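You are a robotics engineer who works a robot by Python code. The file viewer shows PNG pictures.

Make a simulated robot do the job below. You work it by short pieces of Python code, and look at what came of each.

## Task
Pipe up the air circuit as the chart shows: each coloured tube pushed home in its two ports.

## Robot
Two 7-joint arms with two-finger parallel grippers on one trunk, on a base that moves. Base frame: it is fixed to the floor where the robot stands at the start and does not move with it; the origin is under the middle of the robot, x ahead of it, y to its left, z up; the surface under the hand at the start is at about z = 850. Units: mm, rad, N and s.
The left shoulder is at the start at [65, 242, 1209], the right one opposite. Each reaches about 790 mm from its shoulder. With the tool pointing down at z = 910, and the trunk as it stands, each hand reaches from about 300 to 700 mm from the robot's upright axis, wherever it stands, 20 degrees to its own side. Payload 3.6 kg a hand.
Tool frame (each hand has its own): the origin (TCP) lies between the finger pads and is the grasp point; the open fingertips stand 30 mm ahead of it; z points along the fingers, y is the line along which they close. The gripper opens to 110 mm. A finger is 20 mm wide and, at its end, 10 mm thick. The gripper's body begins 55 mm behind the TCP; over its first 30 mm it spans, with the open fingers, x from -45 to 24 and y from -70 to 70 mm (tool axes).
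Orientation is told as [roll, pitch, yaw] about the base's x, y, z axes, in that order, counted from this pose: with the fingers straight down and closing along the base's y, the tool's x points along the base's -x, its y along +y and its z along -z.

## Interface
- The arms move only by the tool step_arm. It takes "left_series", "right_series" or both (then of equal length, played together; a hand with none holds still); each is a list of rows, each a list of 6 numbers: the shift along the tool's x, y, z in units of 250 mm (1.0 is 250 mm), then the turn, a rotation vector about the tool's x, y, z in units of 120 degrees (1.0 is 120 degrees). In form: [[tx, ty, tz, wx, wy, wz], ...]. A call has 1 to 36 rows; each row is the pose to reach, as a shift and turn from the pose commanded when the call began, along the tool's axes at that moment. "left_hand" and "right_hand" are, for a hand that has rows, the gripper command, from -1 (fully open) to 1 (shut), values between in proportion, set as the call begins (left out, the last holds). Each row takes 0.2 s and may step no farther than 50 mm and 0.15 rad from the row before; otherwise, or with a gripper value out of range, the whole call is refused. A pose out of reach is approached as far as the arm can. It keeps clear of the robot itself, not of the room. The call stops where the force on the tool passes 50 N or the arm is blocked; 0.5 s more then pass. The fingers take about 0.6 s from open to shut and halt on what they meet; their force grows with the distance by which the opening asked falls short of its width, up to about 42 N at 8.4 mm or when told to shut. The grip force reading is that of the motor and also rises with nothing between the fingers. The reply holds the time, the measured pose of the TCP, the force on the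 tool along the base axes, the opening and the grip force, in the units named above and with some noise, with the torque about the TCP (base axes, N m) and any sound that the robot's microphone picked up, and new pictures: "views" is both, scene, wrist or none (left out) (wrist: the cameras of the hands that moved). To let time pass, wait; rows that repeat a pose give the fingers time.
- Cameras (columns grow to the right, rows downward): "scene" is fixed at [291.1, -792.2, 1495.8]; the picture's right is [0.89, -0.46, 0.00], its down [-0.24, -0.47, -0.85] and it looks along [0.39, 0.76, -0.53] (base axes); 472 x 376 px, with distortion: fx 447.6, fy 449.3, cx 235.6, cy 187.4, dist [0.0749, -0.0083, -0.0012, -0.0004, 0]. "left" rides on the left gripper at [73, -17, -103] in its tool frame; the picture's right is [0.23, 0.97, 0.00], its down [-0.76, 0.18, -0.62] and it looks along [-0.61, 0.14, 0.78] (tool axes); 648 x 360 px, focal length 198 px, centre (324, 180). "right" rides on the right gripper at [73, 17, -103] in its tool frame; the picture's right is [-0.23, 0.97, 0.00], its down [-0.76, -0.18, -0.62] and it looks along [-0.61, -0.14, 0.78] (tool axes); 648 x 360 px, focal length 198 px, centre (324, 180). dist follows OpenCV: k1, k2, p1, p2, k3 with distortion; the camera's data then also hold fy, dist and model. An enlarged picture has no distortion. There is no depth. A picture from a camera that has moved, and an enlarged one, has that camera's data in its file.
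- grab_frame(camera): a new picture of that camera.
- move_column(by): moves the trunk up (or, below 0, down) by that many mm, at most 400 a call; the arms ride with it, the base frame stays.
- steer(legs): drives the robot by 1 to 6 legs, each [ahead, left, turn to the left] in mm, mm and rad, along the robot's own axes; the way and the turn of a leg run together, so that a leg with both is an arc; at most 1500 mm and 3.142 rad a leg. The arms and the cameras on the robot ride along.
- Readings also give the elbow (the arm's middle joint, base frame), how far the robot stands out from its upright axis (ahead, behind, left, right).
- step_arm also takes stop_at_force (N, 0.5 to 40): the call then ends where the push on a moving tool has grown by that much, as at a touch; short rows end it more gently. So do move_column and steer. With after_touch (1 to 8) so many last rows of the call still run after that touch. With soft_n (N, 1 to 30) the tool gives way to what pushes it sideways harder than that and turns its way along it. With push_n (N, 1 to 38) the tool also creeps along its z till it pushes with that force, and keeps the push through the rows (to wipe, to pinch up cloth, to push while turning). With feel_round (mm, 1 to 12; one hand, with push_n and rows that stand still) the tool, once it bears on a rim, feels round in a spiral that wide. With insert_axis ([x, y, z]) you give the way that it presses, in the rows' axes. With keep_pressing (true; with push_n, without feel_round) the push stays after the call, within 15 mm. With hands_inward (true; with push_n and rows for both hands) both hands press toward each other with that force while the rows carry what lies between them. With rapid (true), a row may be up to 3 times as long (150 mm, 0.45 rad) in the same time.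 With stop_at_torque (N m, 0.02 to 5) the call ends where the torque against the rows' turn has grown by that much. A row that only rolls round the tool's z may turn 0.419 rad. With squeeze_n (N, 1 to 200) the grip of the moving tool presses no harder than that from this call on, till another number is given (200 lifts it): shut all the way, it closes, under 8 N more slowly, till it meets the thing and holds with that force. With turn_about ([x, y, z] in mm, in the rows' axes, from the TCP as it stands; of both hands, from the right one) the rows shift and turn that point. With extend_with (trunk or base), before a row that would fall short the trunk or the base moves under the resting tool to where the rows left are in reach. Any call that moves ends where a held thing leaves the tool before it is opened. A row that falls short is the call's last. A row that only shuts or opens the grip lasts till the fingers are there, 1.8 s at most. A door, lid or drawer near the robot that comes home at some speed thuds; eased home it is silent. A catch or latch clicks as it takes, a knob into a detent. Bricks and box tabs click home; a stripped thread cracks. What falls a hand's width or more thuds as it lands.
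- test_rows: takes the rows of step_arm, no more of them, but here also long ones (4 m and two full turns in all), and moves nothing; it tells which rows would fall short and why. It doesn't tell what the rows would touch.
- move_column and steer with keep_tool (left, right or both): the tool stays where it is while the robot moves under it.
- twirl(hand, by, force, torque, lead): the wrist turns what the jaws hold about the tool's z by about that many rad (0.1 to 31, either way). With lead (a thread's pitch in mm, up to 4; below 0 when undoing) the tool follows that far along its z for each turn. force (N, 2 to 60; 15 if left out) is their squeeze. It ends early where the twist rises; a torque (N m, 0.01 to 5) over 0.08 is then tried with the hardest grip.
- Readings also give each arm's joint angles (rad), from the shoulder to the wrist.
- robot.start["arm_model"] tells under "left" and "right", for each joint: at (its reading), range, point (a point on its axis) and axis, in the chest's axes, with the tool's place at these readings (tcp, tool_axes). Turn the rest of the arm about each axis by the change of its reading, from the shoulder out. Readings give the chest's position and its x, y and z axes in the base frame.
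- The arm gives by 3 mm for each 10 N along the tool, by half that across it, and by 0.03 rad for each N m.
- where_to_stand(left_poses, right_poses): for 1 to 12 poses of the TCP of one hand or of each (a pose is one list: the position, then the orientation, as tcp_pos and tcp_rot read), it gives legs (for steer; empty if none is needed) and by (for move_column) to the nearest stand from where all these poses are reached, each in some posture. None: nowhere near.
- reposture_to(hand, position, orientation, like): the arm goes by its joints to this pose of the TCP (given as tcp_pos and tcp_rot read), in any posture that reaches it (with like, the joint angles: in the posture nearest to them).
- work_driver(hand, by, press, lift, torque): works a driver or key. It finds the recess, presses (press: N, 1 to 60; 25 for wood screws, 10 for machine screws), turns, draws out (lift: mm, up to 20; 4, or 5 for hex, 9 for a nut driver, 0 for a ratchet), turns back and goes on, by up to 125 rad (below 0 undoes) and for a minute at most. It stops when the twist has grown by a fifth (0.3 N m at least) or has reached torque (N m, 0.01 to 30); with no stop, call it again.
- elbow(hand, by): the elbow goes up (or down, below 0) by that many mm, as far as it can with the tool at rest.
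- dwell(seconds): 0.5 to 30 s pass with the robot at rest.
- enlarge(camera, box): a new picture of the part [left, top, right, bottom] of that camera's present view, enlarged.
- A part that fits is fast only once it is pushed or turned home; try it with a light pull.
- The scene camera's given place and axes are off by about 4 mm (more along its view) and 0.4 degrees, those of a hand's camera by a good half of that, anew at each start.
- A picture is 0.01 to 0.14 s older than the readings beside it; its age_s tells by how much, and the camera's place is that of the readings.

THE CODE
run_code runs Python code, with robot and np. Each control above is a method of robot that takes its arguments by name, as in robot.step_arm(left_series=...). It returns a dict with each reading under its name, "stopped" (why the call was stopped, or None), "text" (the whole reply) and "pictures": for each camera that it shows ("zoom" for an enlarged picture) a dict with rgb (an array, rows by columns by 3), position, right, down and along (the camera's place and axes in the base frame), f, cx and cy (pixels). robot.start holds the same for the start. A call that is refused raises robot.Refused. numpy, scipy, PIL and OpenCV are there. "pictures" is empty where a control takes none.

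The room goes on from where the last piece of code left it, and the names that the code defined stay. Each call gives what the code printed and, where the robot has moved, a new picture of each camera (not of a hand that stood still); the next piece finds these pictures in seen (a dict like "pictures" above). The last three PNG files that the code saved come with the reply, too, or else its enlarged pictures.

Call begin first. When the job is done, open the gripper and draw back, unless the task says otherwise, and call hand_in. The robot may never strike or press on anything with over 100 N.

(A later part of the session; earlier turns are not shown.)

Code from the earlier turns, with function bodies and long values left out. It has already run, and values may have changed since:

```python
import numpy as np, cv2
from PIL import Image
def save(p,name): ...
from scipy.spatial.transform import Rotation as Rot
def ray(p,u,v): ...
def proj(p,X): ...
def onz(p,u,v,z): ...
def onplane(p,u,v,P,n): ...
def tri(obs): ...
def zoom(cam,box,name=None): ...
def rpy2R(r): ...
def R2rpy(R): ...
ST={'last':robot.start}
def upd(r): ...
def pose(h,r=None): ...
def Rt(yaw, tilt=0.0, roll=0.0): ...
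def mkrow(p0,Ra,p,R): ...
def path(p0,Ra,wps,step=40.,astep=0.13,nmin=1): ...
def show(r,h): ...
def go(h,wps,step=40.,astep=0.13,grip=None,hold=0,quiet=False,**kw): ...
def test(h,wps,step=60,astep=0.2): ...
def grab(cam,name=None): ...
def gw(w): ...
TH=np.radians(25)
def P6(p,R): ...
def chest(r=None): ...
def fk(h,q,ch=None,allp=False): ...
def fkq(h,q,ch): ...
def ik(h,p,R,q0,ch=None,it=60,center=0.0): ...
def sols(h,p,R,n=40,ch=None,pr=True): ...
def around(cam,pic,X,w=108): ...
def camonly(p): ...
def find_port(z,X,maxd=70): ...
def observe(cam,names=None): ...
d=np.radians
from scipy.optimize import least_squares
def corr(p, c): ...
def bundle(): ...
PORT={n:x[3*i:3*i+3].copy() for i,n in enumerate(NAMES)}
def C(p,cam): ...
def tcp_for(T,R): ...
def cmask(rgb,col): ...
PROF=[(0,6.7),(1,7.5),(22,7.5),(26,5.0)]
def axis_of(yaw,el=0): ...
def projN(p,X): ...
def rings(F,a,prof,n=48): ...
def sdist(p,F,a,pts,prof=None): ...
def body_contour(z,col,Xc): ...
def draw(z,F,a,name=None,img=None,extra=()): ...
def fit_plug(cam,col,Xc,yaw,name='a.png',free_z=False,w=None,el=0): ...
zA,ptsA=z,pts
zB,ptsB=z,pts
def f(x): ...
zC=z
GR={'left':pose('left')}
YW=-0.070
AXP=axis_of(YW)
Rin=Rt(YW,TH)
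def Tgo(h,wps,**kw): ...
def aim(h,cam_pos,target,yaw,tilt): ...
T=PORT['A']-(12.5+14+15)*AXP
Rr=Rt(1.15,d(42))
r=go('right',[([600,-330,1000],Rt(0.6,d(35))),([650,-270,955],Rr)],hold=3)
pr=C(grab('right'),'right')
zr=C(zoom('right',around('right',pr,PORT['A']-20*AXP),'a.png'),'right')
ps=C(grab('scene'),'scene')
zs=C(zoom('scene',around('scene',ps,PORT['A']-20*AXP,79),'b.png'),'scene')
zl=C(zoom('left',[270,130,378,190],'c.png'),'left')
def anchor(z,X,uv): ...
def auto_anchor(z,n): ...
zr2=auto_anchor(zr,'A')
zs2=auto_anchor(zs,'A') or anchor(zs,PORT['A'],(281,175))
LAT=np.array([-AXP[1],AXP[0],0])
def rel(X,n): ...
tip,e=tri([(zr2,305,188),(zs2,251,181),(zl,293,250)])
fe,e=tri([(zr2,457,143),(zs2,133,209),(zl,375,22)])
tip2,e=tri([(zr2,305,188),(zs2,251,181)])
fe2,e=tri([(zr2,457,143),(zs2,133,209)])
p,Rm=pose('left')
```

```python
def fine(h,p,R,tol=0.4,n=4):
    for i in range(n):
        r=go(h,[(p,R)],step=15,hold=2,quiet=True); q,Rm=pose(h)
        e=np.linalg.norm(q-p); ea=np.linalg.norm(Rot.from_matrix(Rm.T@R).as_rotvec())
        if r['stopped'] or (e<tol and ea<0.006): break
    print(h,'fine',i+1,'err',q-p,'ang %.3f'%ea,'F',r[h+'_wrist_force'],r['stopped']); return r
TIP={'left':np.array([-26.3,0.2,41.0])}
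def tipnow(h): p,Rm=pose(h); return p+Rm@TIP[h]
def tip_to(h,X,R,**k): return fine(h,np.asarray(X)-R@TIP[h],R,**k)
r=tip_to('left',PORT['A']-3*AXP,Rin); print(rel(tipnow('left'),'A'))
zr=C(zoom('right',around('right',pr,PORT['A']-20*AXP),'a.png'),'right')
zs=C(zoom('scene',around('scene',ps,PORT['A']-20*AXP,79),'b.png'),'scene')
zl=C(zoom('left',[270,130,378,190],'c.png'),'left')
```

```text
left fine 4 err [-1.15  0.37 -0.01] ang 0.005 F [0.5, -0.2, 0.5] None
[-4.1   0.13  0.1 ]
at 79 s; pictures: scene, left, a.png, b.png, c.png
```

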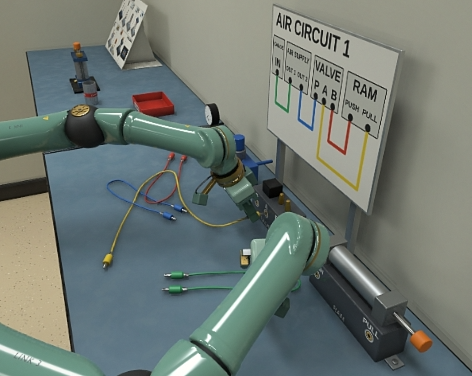

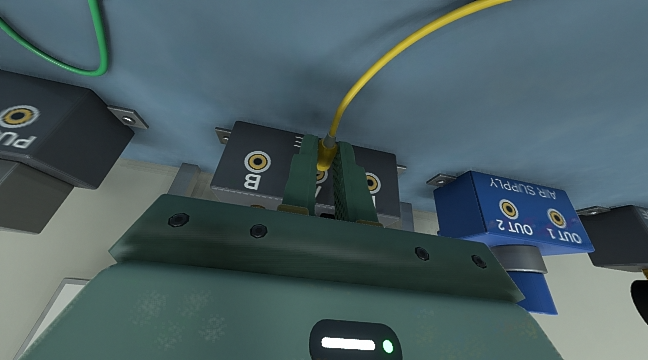

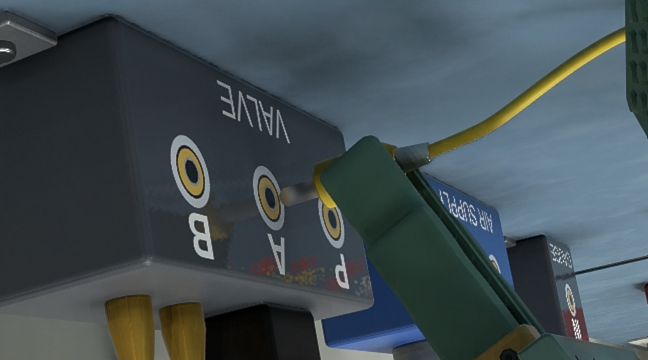

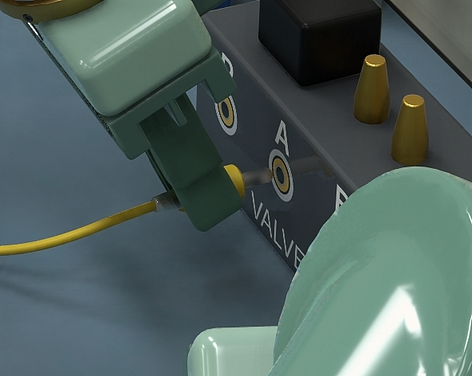

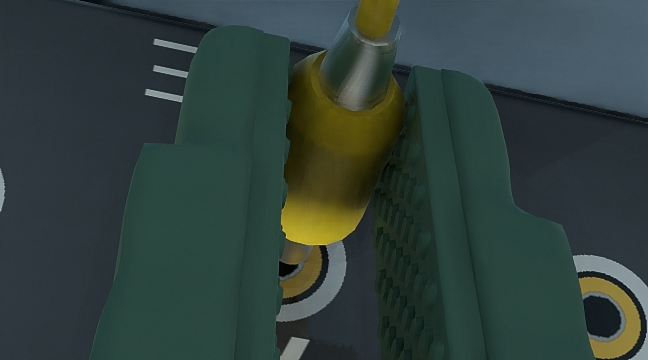

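```python
def extra(r):
    keys=[k for k in r if 'sound' in k.lower() or 'heard' in k.lower()]
    L=[l for l in r['text'].split('\n') if not any(l.startswith(s) for s in ('time_s','left_','right_','trunk','robot x','stands','chest','left joints','right joints'))]
    return L
def nudge(h,dv,n=2,hold=2,**kw):
    p0,Ra=pose(h); rows=[list(Ra.T@(np.asarray(dv)*(i+1)/n)/250.)+[0,0,0] for i in range(n)]; rows+=[rows[-1]]*hold
    return upd(robot.step_arm(**{h+'_series':rows},**kw))
def rep(h,n,r):
    Fv=np.array(r[h+'_wrist_force']); print('tip',rel(tipnow(h),n),'F',np.array([Fv@AXP,Fv@LAT,Fv[2]]),'rot',np.round(r[h+'_tcp_rot'],3).tolist(),'w',r[h+'_width'],extra(r))
for i in range(10):
    r=nudge('left',2*AXP,stop_at_force=12); rep('left','A',r)
    Fv=np.array(r['left_wrist_force'])
    if r['stopped'] or np.linalg.norm(Fv)>9: break
zr=C(zoom('right',around('right',pr,PORT['A']-20*AXP),'a.png'),'right')
zs=C(zoom('scene',around('scene',ps,PORT['A']-20*AXP,79),'b.png'),'scene')
zl=C(zoom('left',[270,130,378,190],'c.png'),'left')
```

```text
tip [-2.    1.32  0.86] F [ 0.33 -0.38 -0.7 ] rot [-0.005, -0.438, -0.068] w 13.5 []
tip [0.64 0.45 0.32] F [-1.58 -0.41 -1.2 ] rot [-0.003, -0.437, -0.069] w 13.5 []
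tip [ 2.92 -0.36 -0.85] F [-1.83 -1.13 -2.4 ] rot [0.004, -0.433, -0.068] w 13.5 []
tip [ 4.23 -1.81 -1.15] F [-2.27 -3.37 -2.2 ] rot [0.003, -0.433, -0.068] w 13.5 []
tip [ 5.54 -1.09 -0.75] F [-5.69 -0.3  -2.5 ] rot [0.0, -0.428, -0.067] w 13.5 []
tip [ 7.86 -0.53 -1.47] F [-3.89 -1.68 -2.9 ] rot [0.0, -0.43, -0.067] w 13.5 []
tip [ 8.19 -0.58 -1.09] F [-4.41 -2.82 -3.5 ] rot [0.004, -0.427, -0.068] w 13.5 []
tip [ 9.61 -0.86 -0.96] F [-8.87 -2.23 -3.5 ] rot [0.001, -0.423, -0.067] w 13.5 []
at 87 s; pictures: scene, left, a.png, b.png, c.png
```

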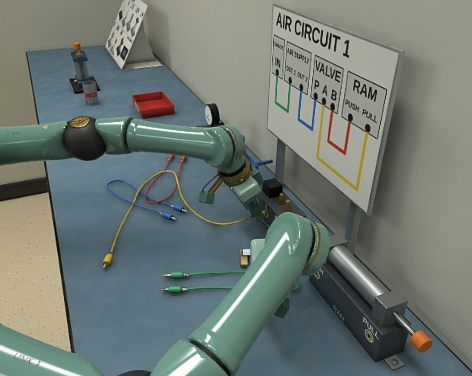

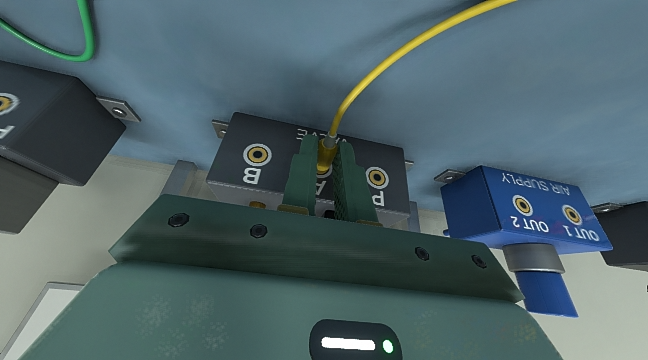

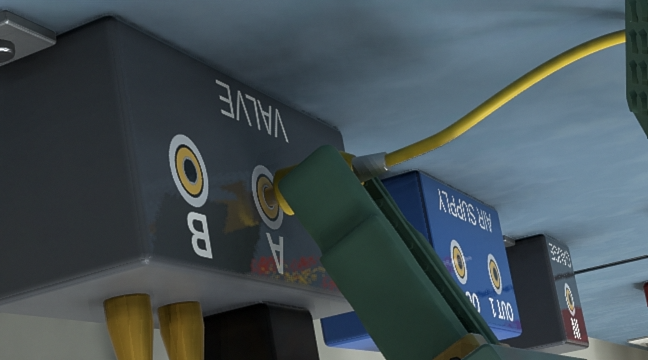

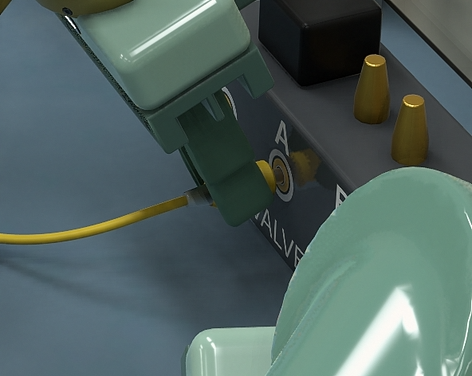

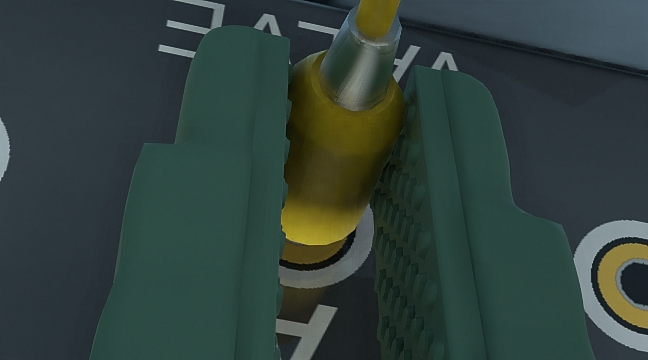

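```python
for i in range(8):
    Fv=np.array(ST['last']['left_wrist_force']); side=Fv-(Fv@AXP)*AXP
    r=nudge('left',1.5*AXP+np.clip(0.1*side,-.5,.5),stop_at_force=15); rep('left','A',r)
    Fv=np.array(r['left_wrist_force'])
    if r['stopped'] or -Fv@AXP>22: break
zr=C(zoom('right',around('right',pr,PORT['A']-20*AXP),'a.png'),'right')
zs=C(zoom('scene',around('scene',ps,PORT['A']-20*AXP,79),'b.png'),'scene')
zl=C(zoom('left',[270,130,378,190],'c.png'),'left')
```

```text
tip [10.25 -1.33 -1.26] F [-12.05  -1.15  -1.6 ] rot [0.003, -0.423, -0.067] w 13.5 []
tip [12.22 -0.89 -0.96] F [-9.72 -0.08 -2.7 ] rot [0.003, -0.423, -0.067] w 13.5 []
tip [12.23 -1.32  0.77] F [-10.44  -1.23  -0.9 ] rot [0.004, -0.426, -0.066] w 13.5 ['heard: snap']
tip [14.71  0.04 -0.47] F [-10.55  -1.04  -1.9 ] rot [0.005, -0.425, -0.07] w 13.5 []
tip [14.79 -0.02 -0.38] F [-14.04   0.12  -0.7 ] rot [-0.006, -0.425, -0.068] w 13.5 []
tip [14.75  0.07 -0.39] F [-10.16  -0.91  -0.9 ] rot [-0.001, -0.427, -0.068] w 13.5 ['left hand out of reach, approached as far as the arm can: row 2 (row 2: the arm is stretched; short by 4.0 mm and 0.0 rad)']
tip [14.79  0.1  -0.38] F [-14.53  -1.52  -0.5 ] rot [-0.001, -0.425, -0.07] w 13.5 []
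tip [14.79  0.1  -0.38] F [-13.47  -0.94   0.2 ] rot [-0.001, -0.425, -0.07] w 13.5 []
at 98 s; pictures: scene, left, a.png, b.png, c.png
```

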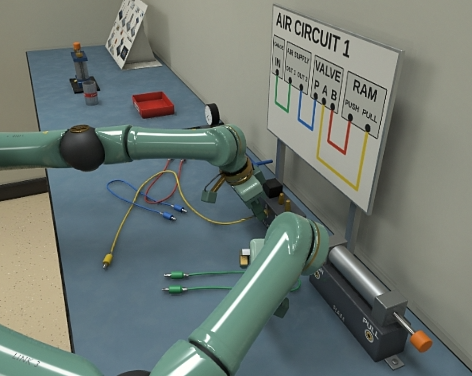

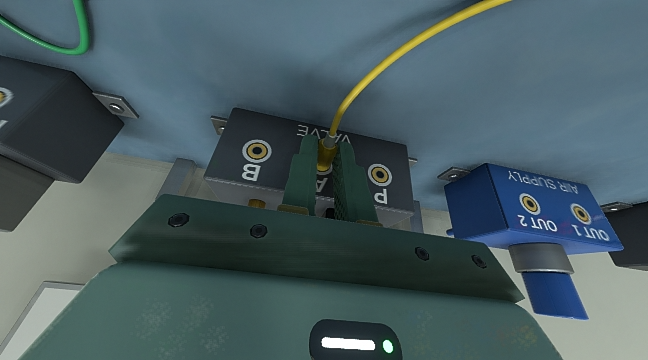

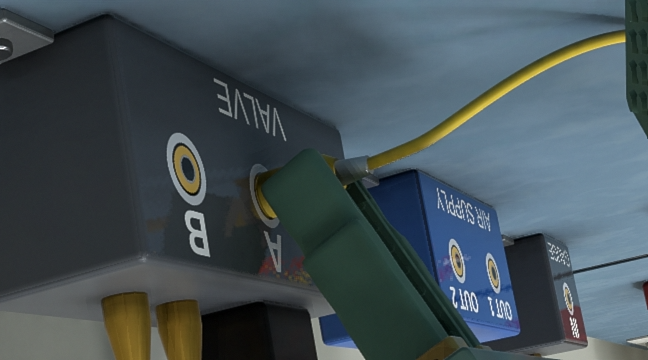

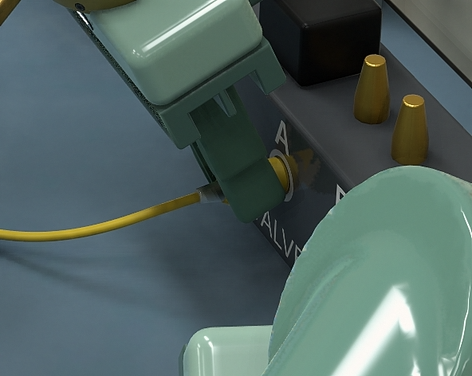

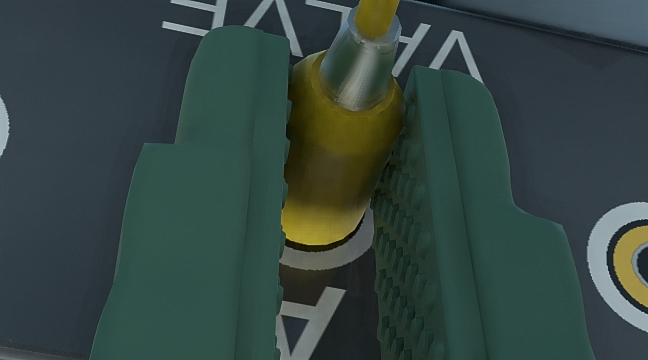

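```python
def pull_test(h,n,lim=4.5):
    for i in range(10):
        Fa=np.array(ST['last'][h+'_wrist_force'])@AXP
        r=nudge(h,-(1.2 if Fa<-5 else 0.7)*AXP,n=1,hold=3); rep(h,n,r)
        if np.array(r[h+'_wrist_force'])@AXP>lim or rel(tipnow(h),n)[0]<11: break
pull_test('left','A')
```

```text
tip [14.79  0.1  -0.38] F [-14.07  -2.29   0.4 ] rot [-0.001, -0.425, -0.07] w 13.5 []
tip [14.75  0.03 -0.39] F [-11.49  -2.01   0.6 ] rot [0.0, -0.427, -0.07] w 13.5 []
tip [14.75  0.03 -0.39] F [-10.35  -1.03  -0.3 ] rot [0.0, -0.427, -0.07] w 13.5 []
tip [14.8  -0.01 -0.31] F [-6.75 -0.97 -0.4 ] rot [0.0, -0.429, -0.071] w 13.5 []
tip [14.75  0.   -0.33] F [-3.31 -2.84 -0.4 ] rot [-0.002, -0.431, -0.071] w 13.5 []
tip [14.68 -0.13 -0.32] F [ 0.97 -2.44  0.  ] rot [-0.003, -0.436, -0.073] w 13.5 []
tip [14.73  0.09 -0.34] F [ 2.64 -4.83  0.4 ] rot [-0.002, -0.438, -0.071] w 13.5 []
tip [14.73  0.09 -0.34] F [ 4.07 -3.72  0.7 ] rot [-0.002, -0.438, -0.071] w 13.5 []
tip [14.75  0.02 -0.24] F [ 6.31 -5.67 -0.5 ] rot [-0.006, -0.443, -0.071] w 13.5 []
at 106 s; pictures: scene
```

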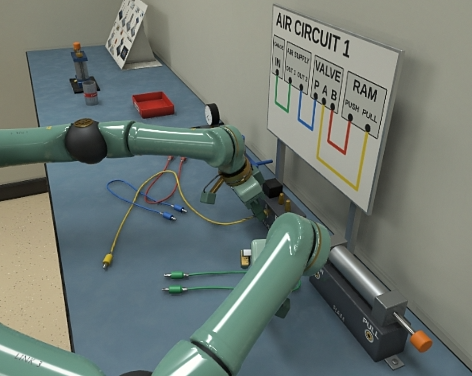

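```python
def release(h,w=32,up=70):
    Fv=np.array(ST['last'][h+'_wrist_force'])
    r=nudge(h,np.clip(0.22*Fv,-2,2),n=1,hold=2)
    r=nudge(h,np.zeros(3),n=1,hold=3,**{h+'_hand':gw(w)}); show(r,h)
    p,Rm=pose(h)
    return go(h,[(p-Rm[:,2]*25,Rm),(p-Rm[:,2]*up,Rm)],step=15,hold=1,stop_at_force=8)
release('left')
zr=C(zoom('right',around('right',pr,PORT['A']-20*AXP),'a.png'),'right')
r=go('left',[([520,200,1060],Rt(0,0))],hold=2,grip=-1)
r=go('right',[([600,-330,1000],Rt(0.6,d(35))),([520,-420,1040],Rt(0,d(15)))],hold=2)
zoom('scene',[90,140,290,300],'b.png');
```

```text
left t 107.9 pos [727.8 -51.4 913.8] rpy [0.001, -0.438, -0.07] F [0.1, 0.4, -0.5] w 32.5 g 0.0 stop: None
left t 111.3 pos [698.5 -49.5 976.9] rpy [-0.001, -0.438, -0.07] F [0.1, -0.6, 0.0] w 32.5 g 0.2 stop: None
left t 113.6 pos [ 520.   200.3 1059.8] rpy [-0.001, -0.004, 0.001] F [-1.1, 0.1, -0.3] w 109.6 g 0.1 stop: None
right t 116.6 pos [ 521.3 -421.2 1040.4] rpy [0.001, -0.267, 0.004] F [0.2, 0.7, 0.1] w 109.9 g 0.0 stop: None
at 117 s; pictures: scene, right, left, a.png, b.png
```

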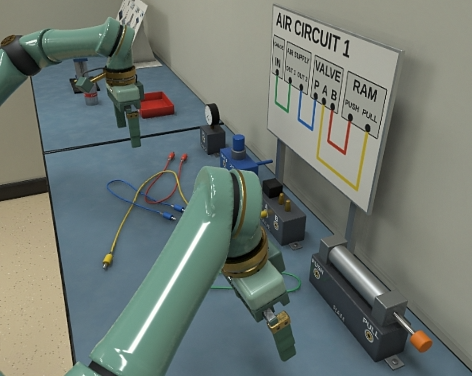

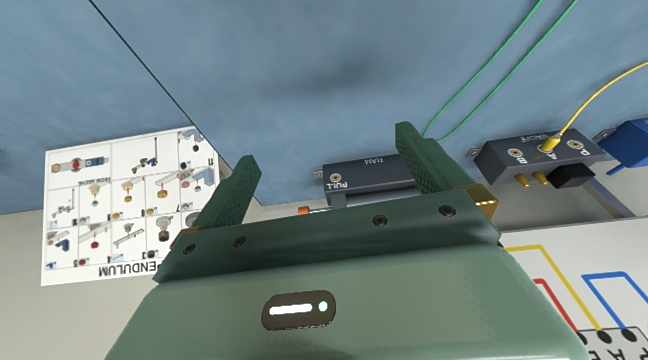

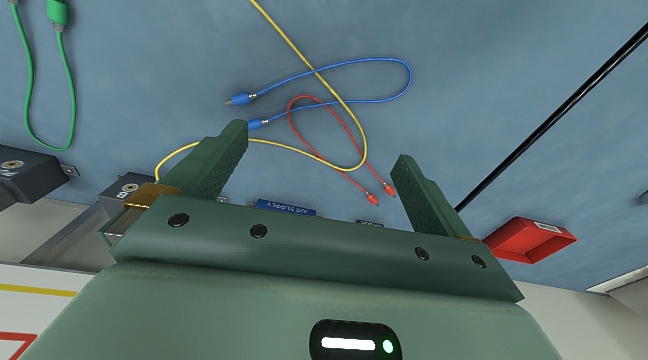

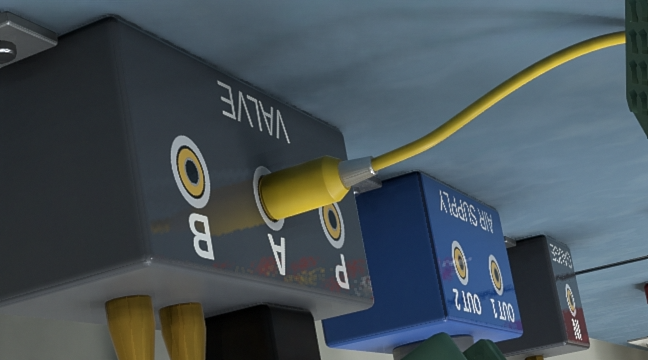

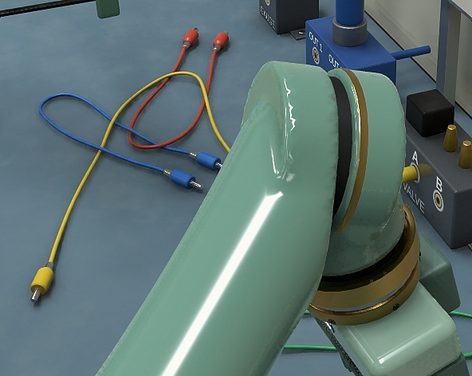

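```python
ims=[]
for z,pts in [(zA,ptsA),(zB,ptsB)]:
    im=np.ascontiguousarray(z['rgb']).copy(); im[pts[:,1].astype(int),pts[:,0].astype(int)]=(255,0,0); ims.append(im[:,200:460])
Image.fromarray(np.hstack(ims)).resize((1040,720)).save('a.png')
for z,pts in [(zA,ptsA),(zB,ptsB)]:
    def f(x):
        prof=[(0,6.2),(1,7),(x[4]-4,7),(x[4],x[5])]
        return sdist(z,x[:3],axis_of(x[3]),pts,prof)+.5
    s=least_squares(f,[423,-42,856,-2.1,25,4.8],loss='soft_l1',x_scale=[1,1,1,.05,1,1]); print(np.round(s.x,2).tolist(),np.sqrt(np.mean(f(s.x)**2)))
print(tri([(zA,379,37),(zB,361,97),(zC,331,183)]))
print(tri([(zA,308,284),(zB,313,250),(zC,262,340)]))
p,Rm=GR['left']; print(p+Rm@[-26.3,0.2,41.0],p+Rm@[19.6,0,20.1])
```

```text
[425.01, -37.63, 861.4, -2.12, 25.02, 4.45] 0.4250661780501868
[426.22, -39.59, 856.87, -2.12, 25.21, 2.95] 0.7071654043466432
(array([443.53, -10.16, 857.02]), [1.4, 0.9, 0.5])
(array([416.94, -55.69, 853.57]), [0.8, 0.8, 0.1])
[416.46 -54.62 856.32] [441.97 -11.11 856.03]
at 117 s; pictures: a.png
```

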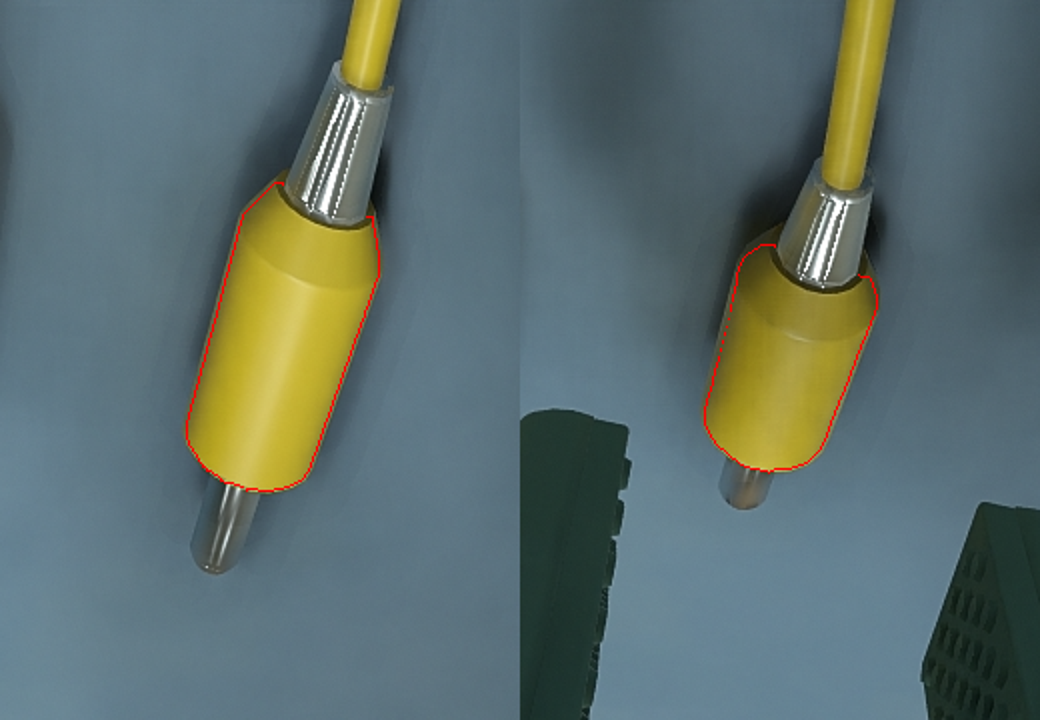

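```python
PROF[:]=[(0,6.3),(1,7.1),(21.5,7.1),(25.5,4.6)]; ZP=856.5
def look(cam,uv,pic=None,z=None):
    return onz(C(pic or seen[cam],cam),*uv,z or ZP)
def guess(cam,tip,rear,pic=None):
    A=look(cam,tip,pic);B=look(cam,rear,pic); yw=np.arctan2(*(A-B)[1::-1]); c=(A+B)/2
    print('guess',c,'yaw %.2f len %.0f'%(yw,np.linalg.norm(A-B))); return c,yw
PL={}
def hover(h,col,c,yw,via=(),name='a.png',zt=928,tilt=None,w=40):
    tilt=TH if tilt is None else tilt
    R=Rt(yw,tilt); T=np.array([c[0],c[1],zt])
    r=Tgo(h,list(via)+[(T,R)],grip=gw(w),hold=4)
    print(r[h+'_joint angles'],extra(r))
    F,y2,z,pts=fit_plug(h,col,[c[0],c[1],ZP],yw,name)
    PL[h]=(F,y2,col); return F,y2
c,yw=guess('left',(225,103),(256,95))
F,yw=hover('left','blue',c,yw)
```

```text
guess [561.32  82.39 856.5 ] yaw -1.11 len 50
left t 119.5 pos [554.4  93.2 955.5] rpy [0.003, -0.436, -1.109] F [-0.3, -0.2, -0.4] w 40.5 g 0.1 stop: None
[1.724, 0.625, -1.131, 1.847, 2.091, -1.826, 0.653] []
blue front [568.51  74.15 856.5 ] yaw -1.085 rms 0.28
at 120 s; pictures: scene, left, a.png
```

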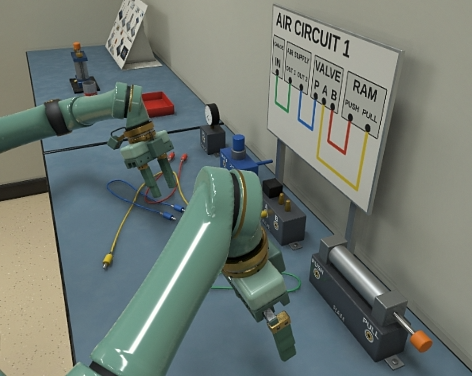

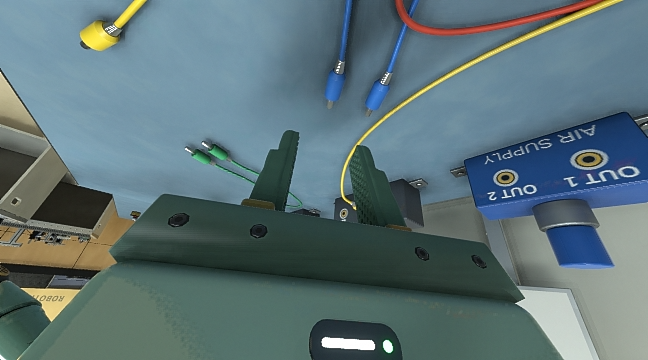

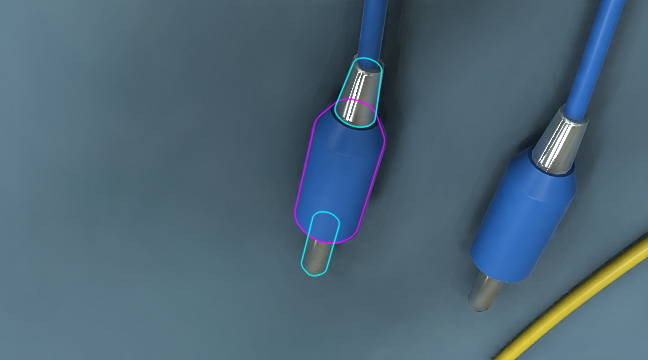

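```python
TZ={'left':855.1,'right':855.1}
def grasp(h,w=30,back=13.5,tilt=None,name='b.png'):
    tilt=TH if tilt is None else tilt
    F,yw,col=PL[h]; a=axis_of(yw); R=Rt(yw,tilt); T=F-back*a; T[2]=880
    r=Tgo(h,[(T,R)],grip=gw(w),hold=2,step=20,quiet=True)
    T[2]=861; r=fine(h,tcp_for(T,R),R,tol=0.9,n=3)
    T[2]=849; r=go(h,[(tcp_for(T,R),R)],step=1.5,stop_at_force=3,quiet=True)
    p,Rm=pose(h); Tm=p+30*Rm[:,2]; print('touch T',Tm,'stopped',bool(r['stopped']))
    if Tm[2]>858: print('HIGH TOUCH'); return None
    r=nudge(h,[0,0,0.4],n=1,hold=0)
    r=nudge(h,np.zeros(3),n=1,hold=3,**{h+'_hand':1}); show(r,h)
    p,Rm=pose(h); t=Rm.T@(F+14.4*a-p); print('tip in tool',t); t[1]=0.2 if h=='left' else 0; TIP[h]=t
    GR[h]=(p,Rm)
    r=go(h,[(p+[0,0,25],R)],step=10,hold=2)
    z=zoom(h,[270,125,378,185],name)
    return r
def place(h,c,yw,via=(),tilt=None,w=30,up=70):
    tilt=TH if tilt is None else tilt
    R=Rt(yw,tilt)
    r=Tgo(h,list(via)+[([c[0],c[1],885],R),([c[0],c[1],864],R)],step=20,astep=0.08,hold=2)
    if r['stopped']: return r
    r=Tgo(h,[([c[0],c[1],850],R)],step=1.5,stop_at_force=3,quiet=True)
    p,Rm=pose(h); print('down T',p+30*Rm[:,2])
    r=nudge(h,[0,0,0.6],n=1,hold=0)
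    r=nudge(h,np.zeros(3),n=1,hold=4,**{h+'_hand':gw(w)})
    p,Rm=pose(h)
    return go(h,[(p+[0,0,20],Rm),(p+[0,0,up],Rm)],step=15,hold=3)
r=grasp('left')
Rp=Rt(-1.75,TH)
test('left',[(tcp_for([480,100,920],Rt(-1.4,TH)),Rt(-1.4,TH)),(tcp_for([395,115,857],Rp),Rp)],step=30)
```

```text
left fine 3 err [ 0.5  -0.41  0.51] ang 0.010 F [0.1, -0.6, -0.1] None
touch T [563.12  86.86 854.38] stopped True
left t 127.3 pos [557.4  97.5 882.2] rpy [-0.001, -0.432, -1.085] F [-0.5, 0.7, -0.2] w 13.5 g 42.0 stop: None
tip in tool [-25.78  -1.04  40.18]
left t 128.4 pos [558.1  97.2 907. ] rpy [0.003, -0.439, -1.087] F [0.0, 0.7, -0.2] w 13.5 g 42.3 stop: None
8 every row is in reach
at 128 s; pictures: scene, left, b.png
```

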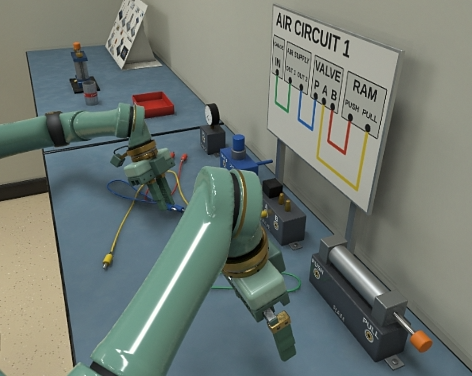

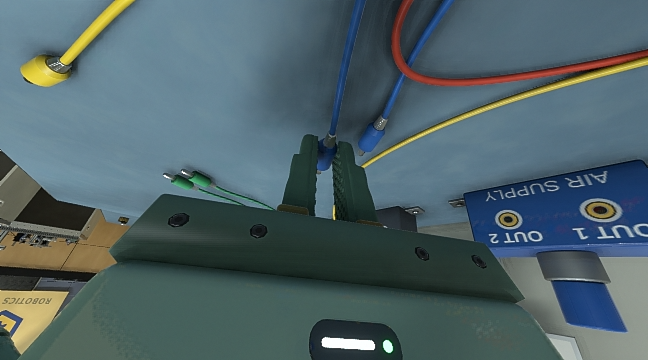

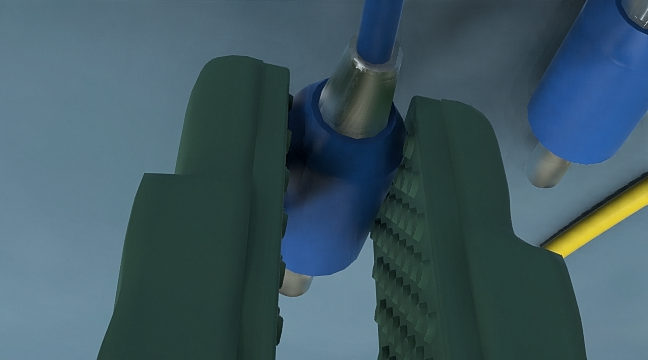

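```python
r=place('left',[395,120],-1.75,via=[([490,105,925],Rt(-1.35,TH)),([400,120,920],Rt(-1.75,TH))])
p1=grab('scene','b.png')
F,yw=hover('left','yellow',[393,-14],-2.1,via=[([395,60,945],Rt(-1.95,TH))])
```

```text
left t 131.7 pos [395.6 133.3 890.8] rpy [0.002, -0.434, -1.752] F [1.1, -0.5, 1.0] w 13.5 g 42.0 stop: None
down T [394.48 120.13 856.01]
left t 137.6 pos [397.3 132.  953.3] rpy [0.001, -0.436, -1.75] F [0.1, -0.6, 0.2] w 30.5 g 0.0 stop: None
left t 139.4 pos [398.3  -1.3 953.9] rpy [-0.001, -0.436, -2.097] F [0.5, -0.7, 0.0] w 40.7 g 0.1 stop: None
[1.716, 0.384, -1.133, 2.026, 2.426, -1.925, 0.185] []
yellow front [390.03 -19.49 856.5 ] yaw -2.117 rms 0.10
at 139 s; pictures: scene, left, b.png, a.png
```

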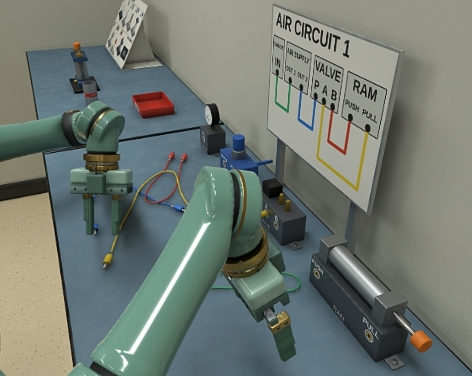

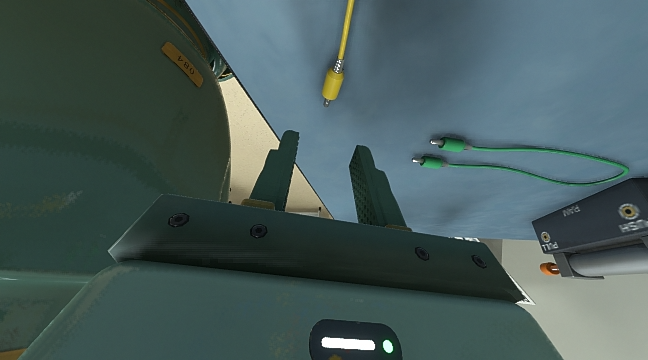

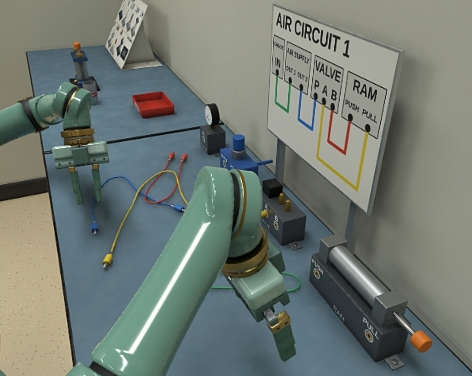

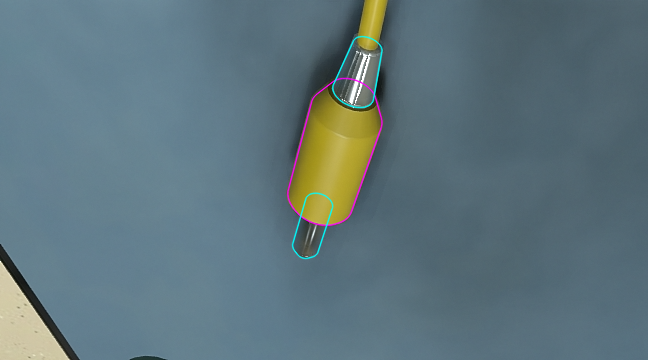

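```python
r=grasp('left')
for c_,y_ in [([480,-250],-0.9),([500,-270],-1.0),([450,-230],-0.9)]:
    R=Rt(y_,TH)
    for h in ('left','right'):
        q,e,el=ik(h,tcp_for([*c_,855],R),R,ST['last'][h+'_joint angles'],center=0.3); print(h,c_,q,round(e,1),el)
r=go('right',[([520,-520,1060],Rt(0,d(25)))],hold=1)
r=Tgo('left',[([440,0,980],Rt(-1.9,TH)),([480,-20,1100],Rt(-1.5,TH))],step=20,astep=0.08,hold=3)
print(extra(r))
```

```text
left fine 3 err [0.57 1.12 0.41] ang 0.004 F [-0.5, 0.0, -0.1] None
touch T [396.67  -7.23 854.54] stopped True
left t 146.1 pos [402.6   2.  881.8] rpy [0.004, -0.436, -2.124] F [0.3, 0.1, -0.1] w 13.5 g 42.4 stop: None
tip in tool [-24.93   0.54  39.53]
left t 147.3 pos [403.2   3.  906.6] rpy [-0.005, -0.439, -2.113] F [-0.5, 0.2, 0.4] w 13.5 g 41.6 stop: None
left [480, -250] [ 1.81 -0.33 -1.49  1.3   1.67 -1.58  1.22] 0.0 [ 409.27  111.2  1032.83]
right [480, -250] [ 2.35  0.76 -2.09  2.28  2.   -1.85  2.94] 0.0 [ 346.07 -440.43 1147.46]
left [500, -270] [ 1.8  -0.4  -1.46  1.11  1.68 -1.52  0.96] 0.0 [ 399.88   92.4  1030.79]
right [500, -270] [ 2.33  0.79 -2.09  2.18  2.02 -1.88  2.94] 0.0 [ 343.37 -446.79 1140.45]
left [450, -230] [ 1.83 -0.26 -1.51  1.5   1.67 -1.62  1.37] 0.0 [ 417.45  130.65 1036.82]
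right [450, -230] [ 2.49  0.64 -2.22  2.37  2.   -1.69  3.  ] 6.3 [ 348.96 -410.54 1187.44]
right t 148.5 pos [ 520.4 -520.2 1060.5] rpy [-0.003, -0.435, 0.005] F [-0.1, -0.1, 0.4] w 109.9 g 0.0 stop: None
left t 151.7 pos [ 478.8  -10.  1127.7] rpy [0.005, -0.433, -1.507] F [0.1, 0.5, -0.7] w 13.5 g 42.0 stop: None
[]
at 152 s; pictures: scene, right, left, b.png
```

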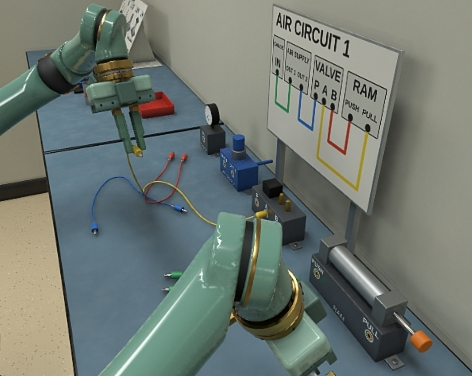

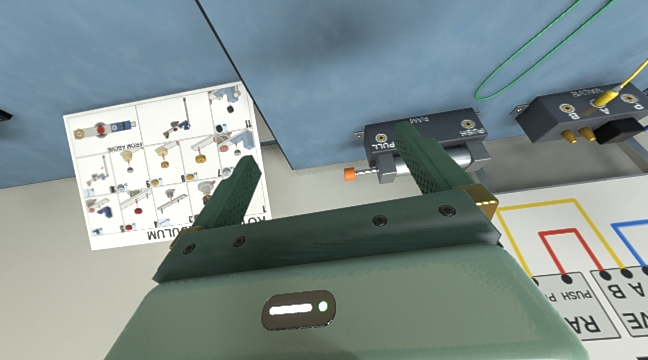

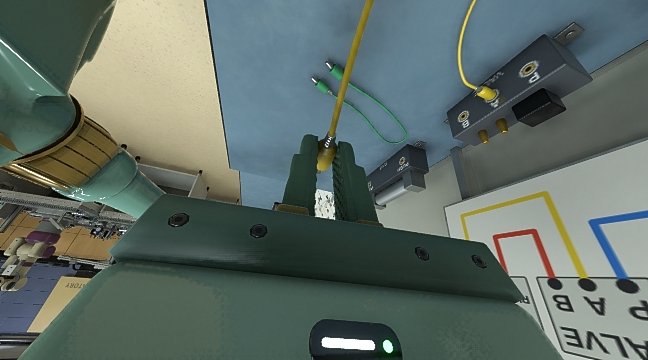

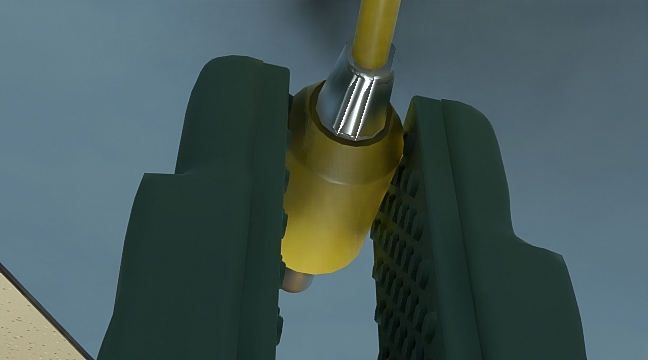

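```python
for c_,y_ in [([490,-240],-0.55),([510,-250],-0.5),([470,-230],-0.4),([520,-240],-0.6)]:
    R=Rt(y_,TH)
    for h in ('left','right'):
        q,e,el=ik(h,tcp_for([*c_,855],R),R,ST['last'][h+'_joint angles'],center=0.3); print(h,c_,q,round(e,1),el)
r=Tgo('left',[([500,-100,1170],Rt(-1.2,TH)),([490,-200,1150],Rt(-0.9,TH))],step=20,astep=0.08,hold=3)
print(extra(r),r['left_joint angles'])
```

```text
left [490, -240] [ 1.84 -0.38 -1.52  1.27  1.66 -1.7   1.63] 0.0 [ 402.88   97.68 1042.11]
right [490, -240] [ 2.13  0.89 -1.84  2.33  1.87 -1.93  2.62] 0.0 [ 336.61 -467.77 1098.02]
left [510, -250] [ 1.83 -0.4  -1.51  1.12  1.64 -1.69  1.59] 23.4 [ 399.54   91.37 1040.73]
right [510, -250] [ 2.05  0.93 -1.75  2.27  1.84 -1.94  2.47] 0.0 [ 330.48 -476.55 1080.58]
left [470, -230] [ 1.88 -0.39 -1.56  1.34  1.71 -1.78  1.9 ] 0.0 [ 401.59   95.13 1052.46]
right [470, -230] [ 2.09  0.93 -1.79  2.43  1.84 -1.93  2.53] 0.0 [ 329.7  -475.97 1088.62]
left [520, -240] [ 1.82 -0.38 -1.49  1.16  1.64 -1.65  1.45] 0.0 [ 403.2    98.63 1036.83]
right [520, -240] [ 2.11  0.84 -1.83  2.2   1.87 -1.92  2.58] 0.0 [ 347.42 -457.34 1096.61]
left t 154.8 pos [ 483.5 -189.9 1178.7] rpy [0.001, -0.44, -0.9] F [0.7, -0.2, -0.3] w 13.5 g 41.8 stop: None
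[] [2.536, -0.29, -1.374, 0.887, 2.512, -1.866, 1.005]
at 155 s; pictures: scene, left
```

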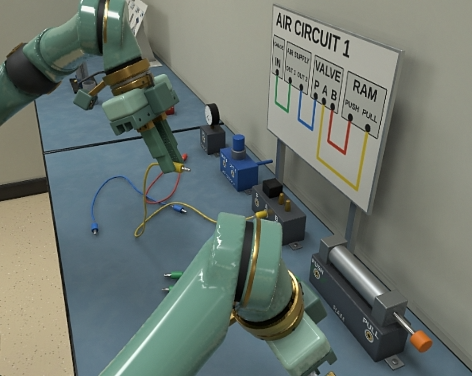

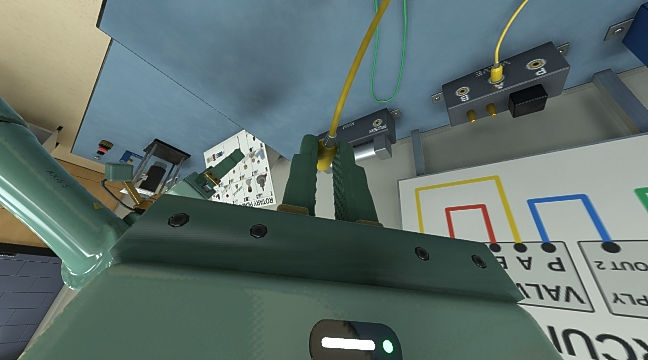

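```python
r=place('left',[485,-235],-0.55,via=[([485,-225,1050],Rt(-0.7,TH)),([485,-235,940],Rt(-0.55,TH))])
pl=grab('left','a.png')
r=go('left',[([480,-60,1060],Rt(-0.3,d(10))),([480,150,1080],Rt(0,0))],hold=3,grip=-1)
```

```text
left t 158.7 pos [ 472.2 -227.4  889.5] rpy [-0.002, -0.426, -0.551] F [0.0, -0.7, 0.2] w 13.5 g 41.8 stop: None
down T [ 483.77 -235.17  855.31]
left t 164.4 pos [ 472.9 -228.7  953. ] rpy [-0.004, -0.438, -0.549] F [1.1, -0.1, -0.9] w 30.5 g 0.0 stop: None
left t 167.1 pos [ 479.6  142.3 1079.4] rpy [-0.002, -0.02, -0.008] F [0.1, -0.5, -0.2] w 109.8 g 0.1 stop: None
at 167 s; pictures: scene, left, a.png
```

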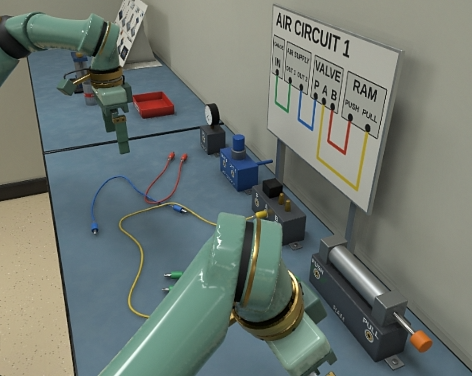

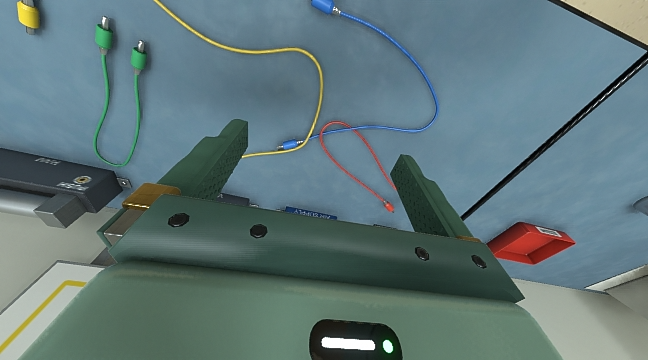

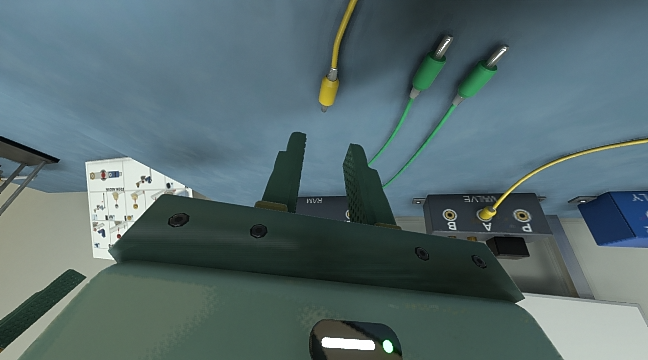

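```python
zoom('left',[250,90,380,180],'c.png')
c,yw=guess('left',(323,111),(334,69),pl)
F,yw=hover('right','yellow',c,yw,via=[([500,-330,1000],Rt(-0.3,TH))])
```

```text
guess [ 486.02 -237.96  856.5 ] yaw -0.54 len 46
right t 169.5 pos [ 476.4 -228.3  953.6] rpy [-0.001, -0.439, -0.544] F [-0.2, -0.1, -0.9] w 39.6 g 0.0 stop: None
[2.161, 0.894, -1.606, 2.304, 2.192, -2.182, 2.676] []
yellow front [ 496.17 -242.78  856.5 ] yaw -0.512 rms 0.20
at 170 s; pictures: scene, right, c.png, a.png
```

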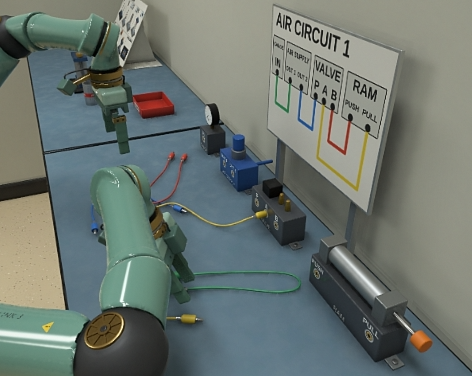

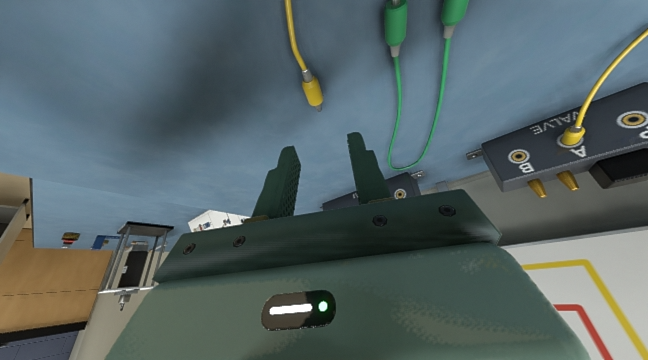

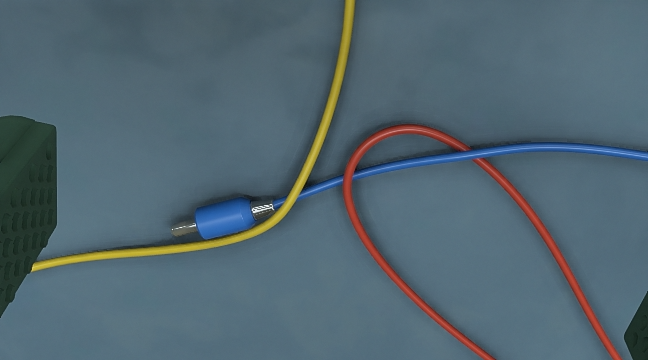

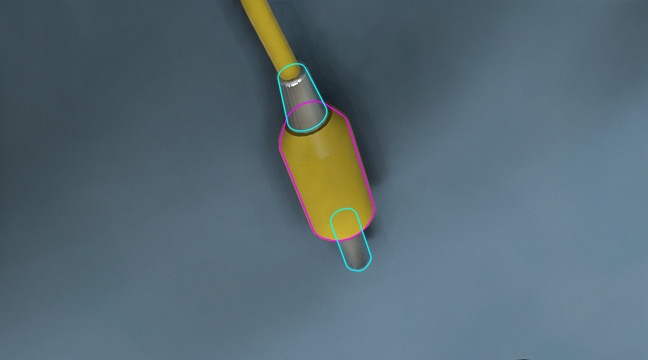

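```python
r=grasp('right')
r=Tgo('right',[([490,-260,980],Rt(-0.5,TH)),([530,-380,1080],Rt(-0.3,TH))],step=20,astep=0.08,hold=3); print(extra(r))
grab('left','a.png');
```

```text
right fine 2 err [-0.25 -0.74  0.21] ang 0.002 F [0.5, -0.1, -0.4] None
touch T [ 485.34 -234.52  854.11] stopped True
right t 176.1 pos [ 474.3 -228.7  881.3] rpy [0.0, -0.436, -0.513] F [0.1, -0.7, 1.7] w 13.4 g 42.2 stop: None
tip in tool [-26.12  -1.52  39.53]
right t 177.2 pos [ 473.9 -228.6  907.9] rpy [0.001, -0.435, -0.513] F [0.1, -0.2, -0.8] w 13.4 g 41.4 stop: None
right t 180.9 pos [ 518.6 -376.1 1106.8] rpy [0.0, -0.441, -0.301] F [-0.5, 0.4, 0.3] w 13.4 g 42.0 stop: None
[]
at 181 s; pictures: scene, right, b.png, a.png
```

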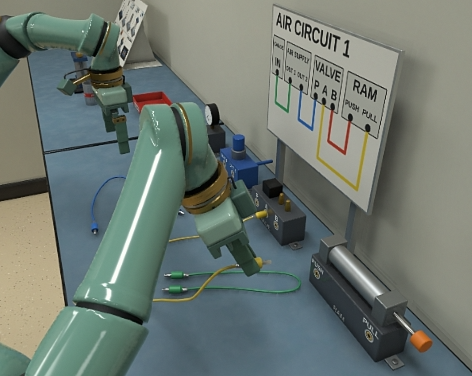

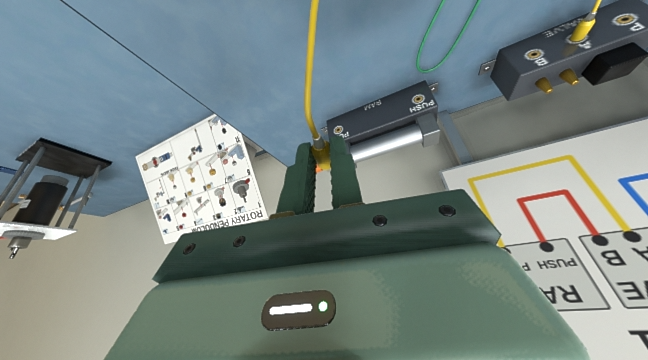

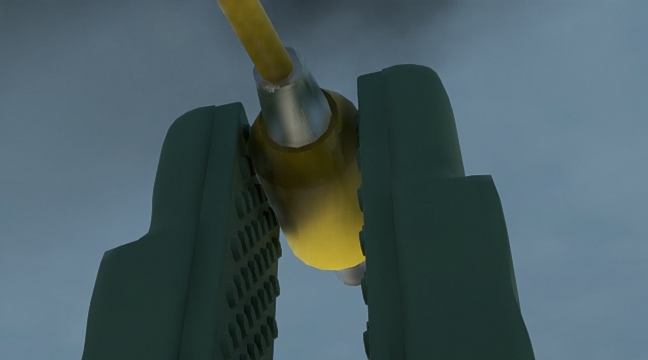

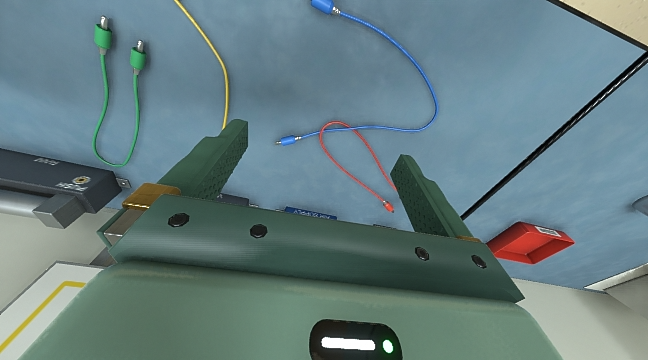

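```python
def tipgo(h,wps,**kw): return go(h,[(np.asarray(X)-R@TIP[h],R) for X,R in wps],**kw)
def preview(h,n,side=None,dist=20):
    out={}
    p,Rm=pose(h); a=Rm@np.array([-np.cos(TH),0,np.sin(TH)]); t=tipnow(h)
    ims=[]
    for cam in [h,'scene']+([side] if side else []):
        pic=C(grab(cam),cam)
        z=C(zoom(cam,[270,130,378,190] if cam==h else around(cam,pic,PORT[n]-dist*AXP,79 if cam=='scene' else 108)),cam)
        b=find_port(z,PORT[n],40)
        if b: z=anchor(z,PORT[n],b[1])
        out[cam]=z
        im=np.ascontiguousarray(z['rgb']).copy()
        for X,cl in [(t,(255,0,255)),(t-50*a,(255,0,255)),(PORT[n],(0,255,255))]:
            u,v=proj(z,X); cv2.drawMarker(im,(int(round(u)),int(round(v))),cl,cv2.MARKER_CROSS,9,1)
        Image.fromarray(im).save('v_'+cam+'.png')
    print('tip rel',rel(t,n)); return out
n='PULL'
r=tipgo('right',[([590,-440,960],Rin),(PORT[n]-60*AXP+[0,0,15],Rin),(PORT[n]-22*AXP,Rin)],step=20,astep=0.08,hold=2); print(extra(r))
r=tip_to('right',PORT[n]-12*AXP,Rin,tol=0.6)
V=preview('right',n)
```

```text
right t 184.6 pos [ 669.4 -429.   910.9] rpy [-0.003, -0.43, -0.065] F [-0.1, 0.6, -0.1] w 13.4 g 42.1 stop: None
[]
right fine 3 err [-0.06 -0.07 -0.38] ang 0.004 F [-0.3, -0.2, 0.0] None
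tip rel [-12.09   0.    -0.43]
at 187 s; pictures: scene, right, v_right.png, v_scene.png
```

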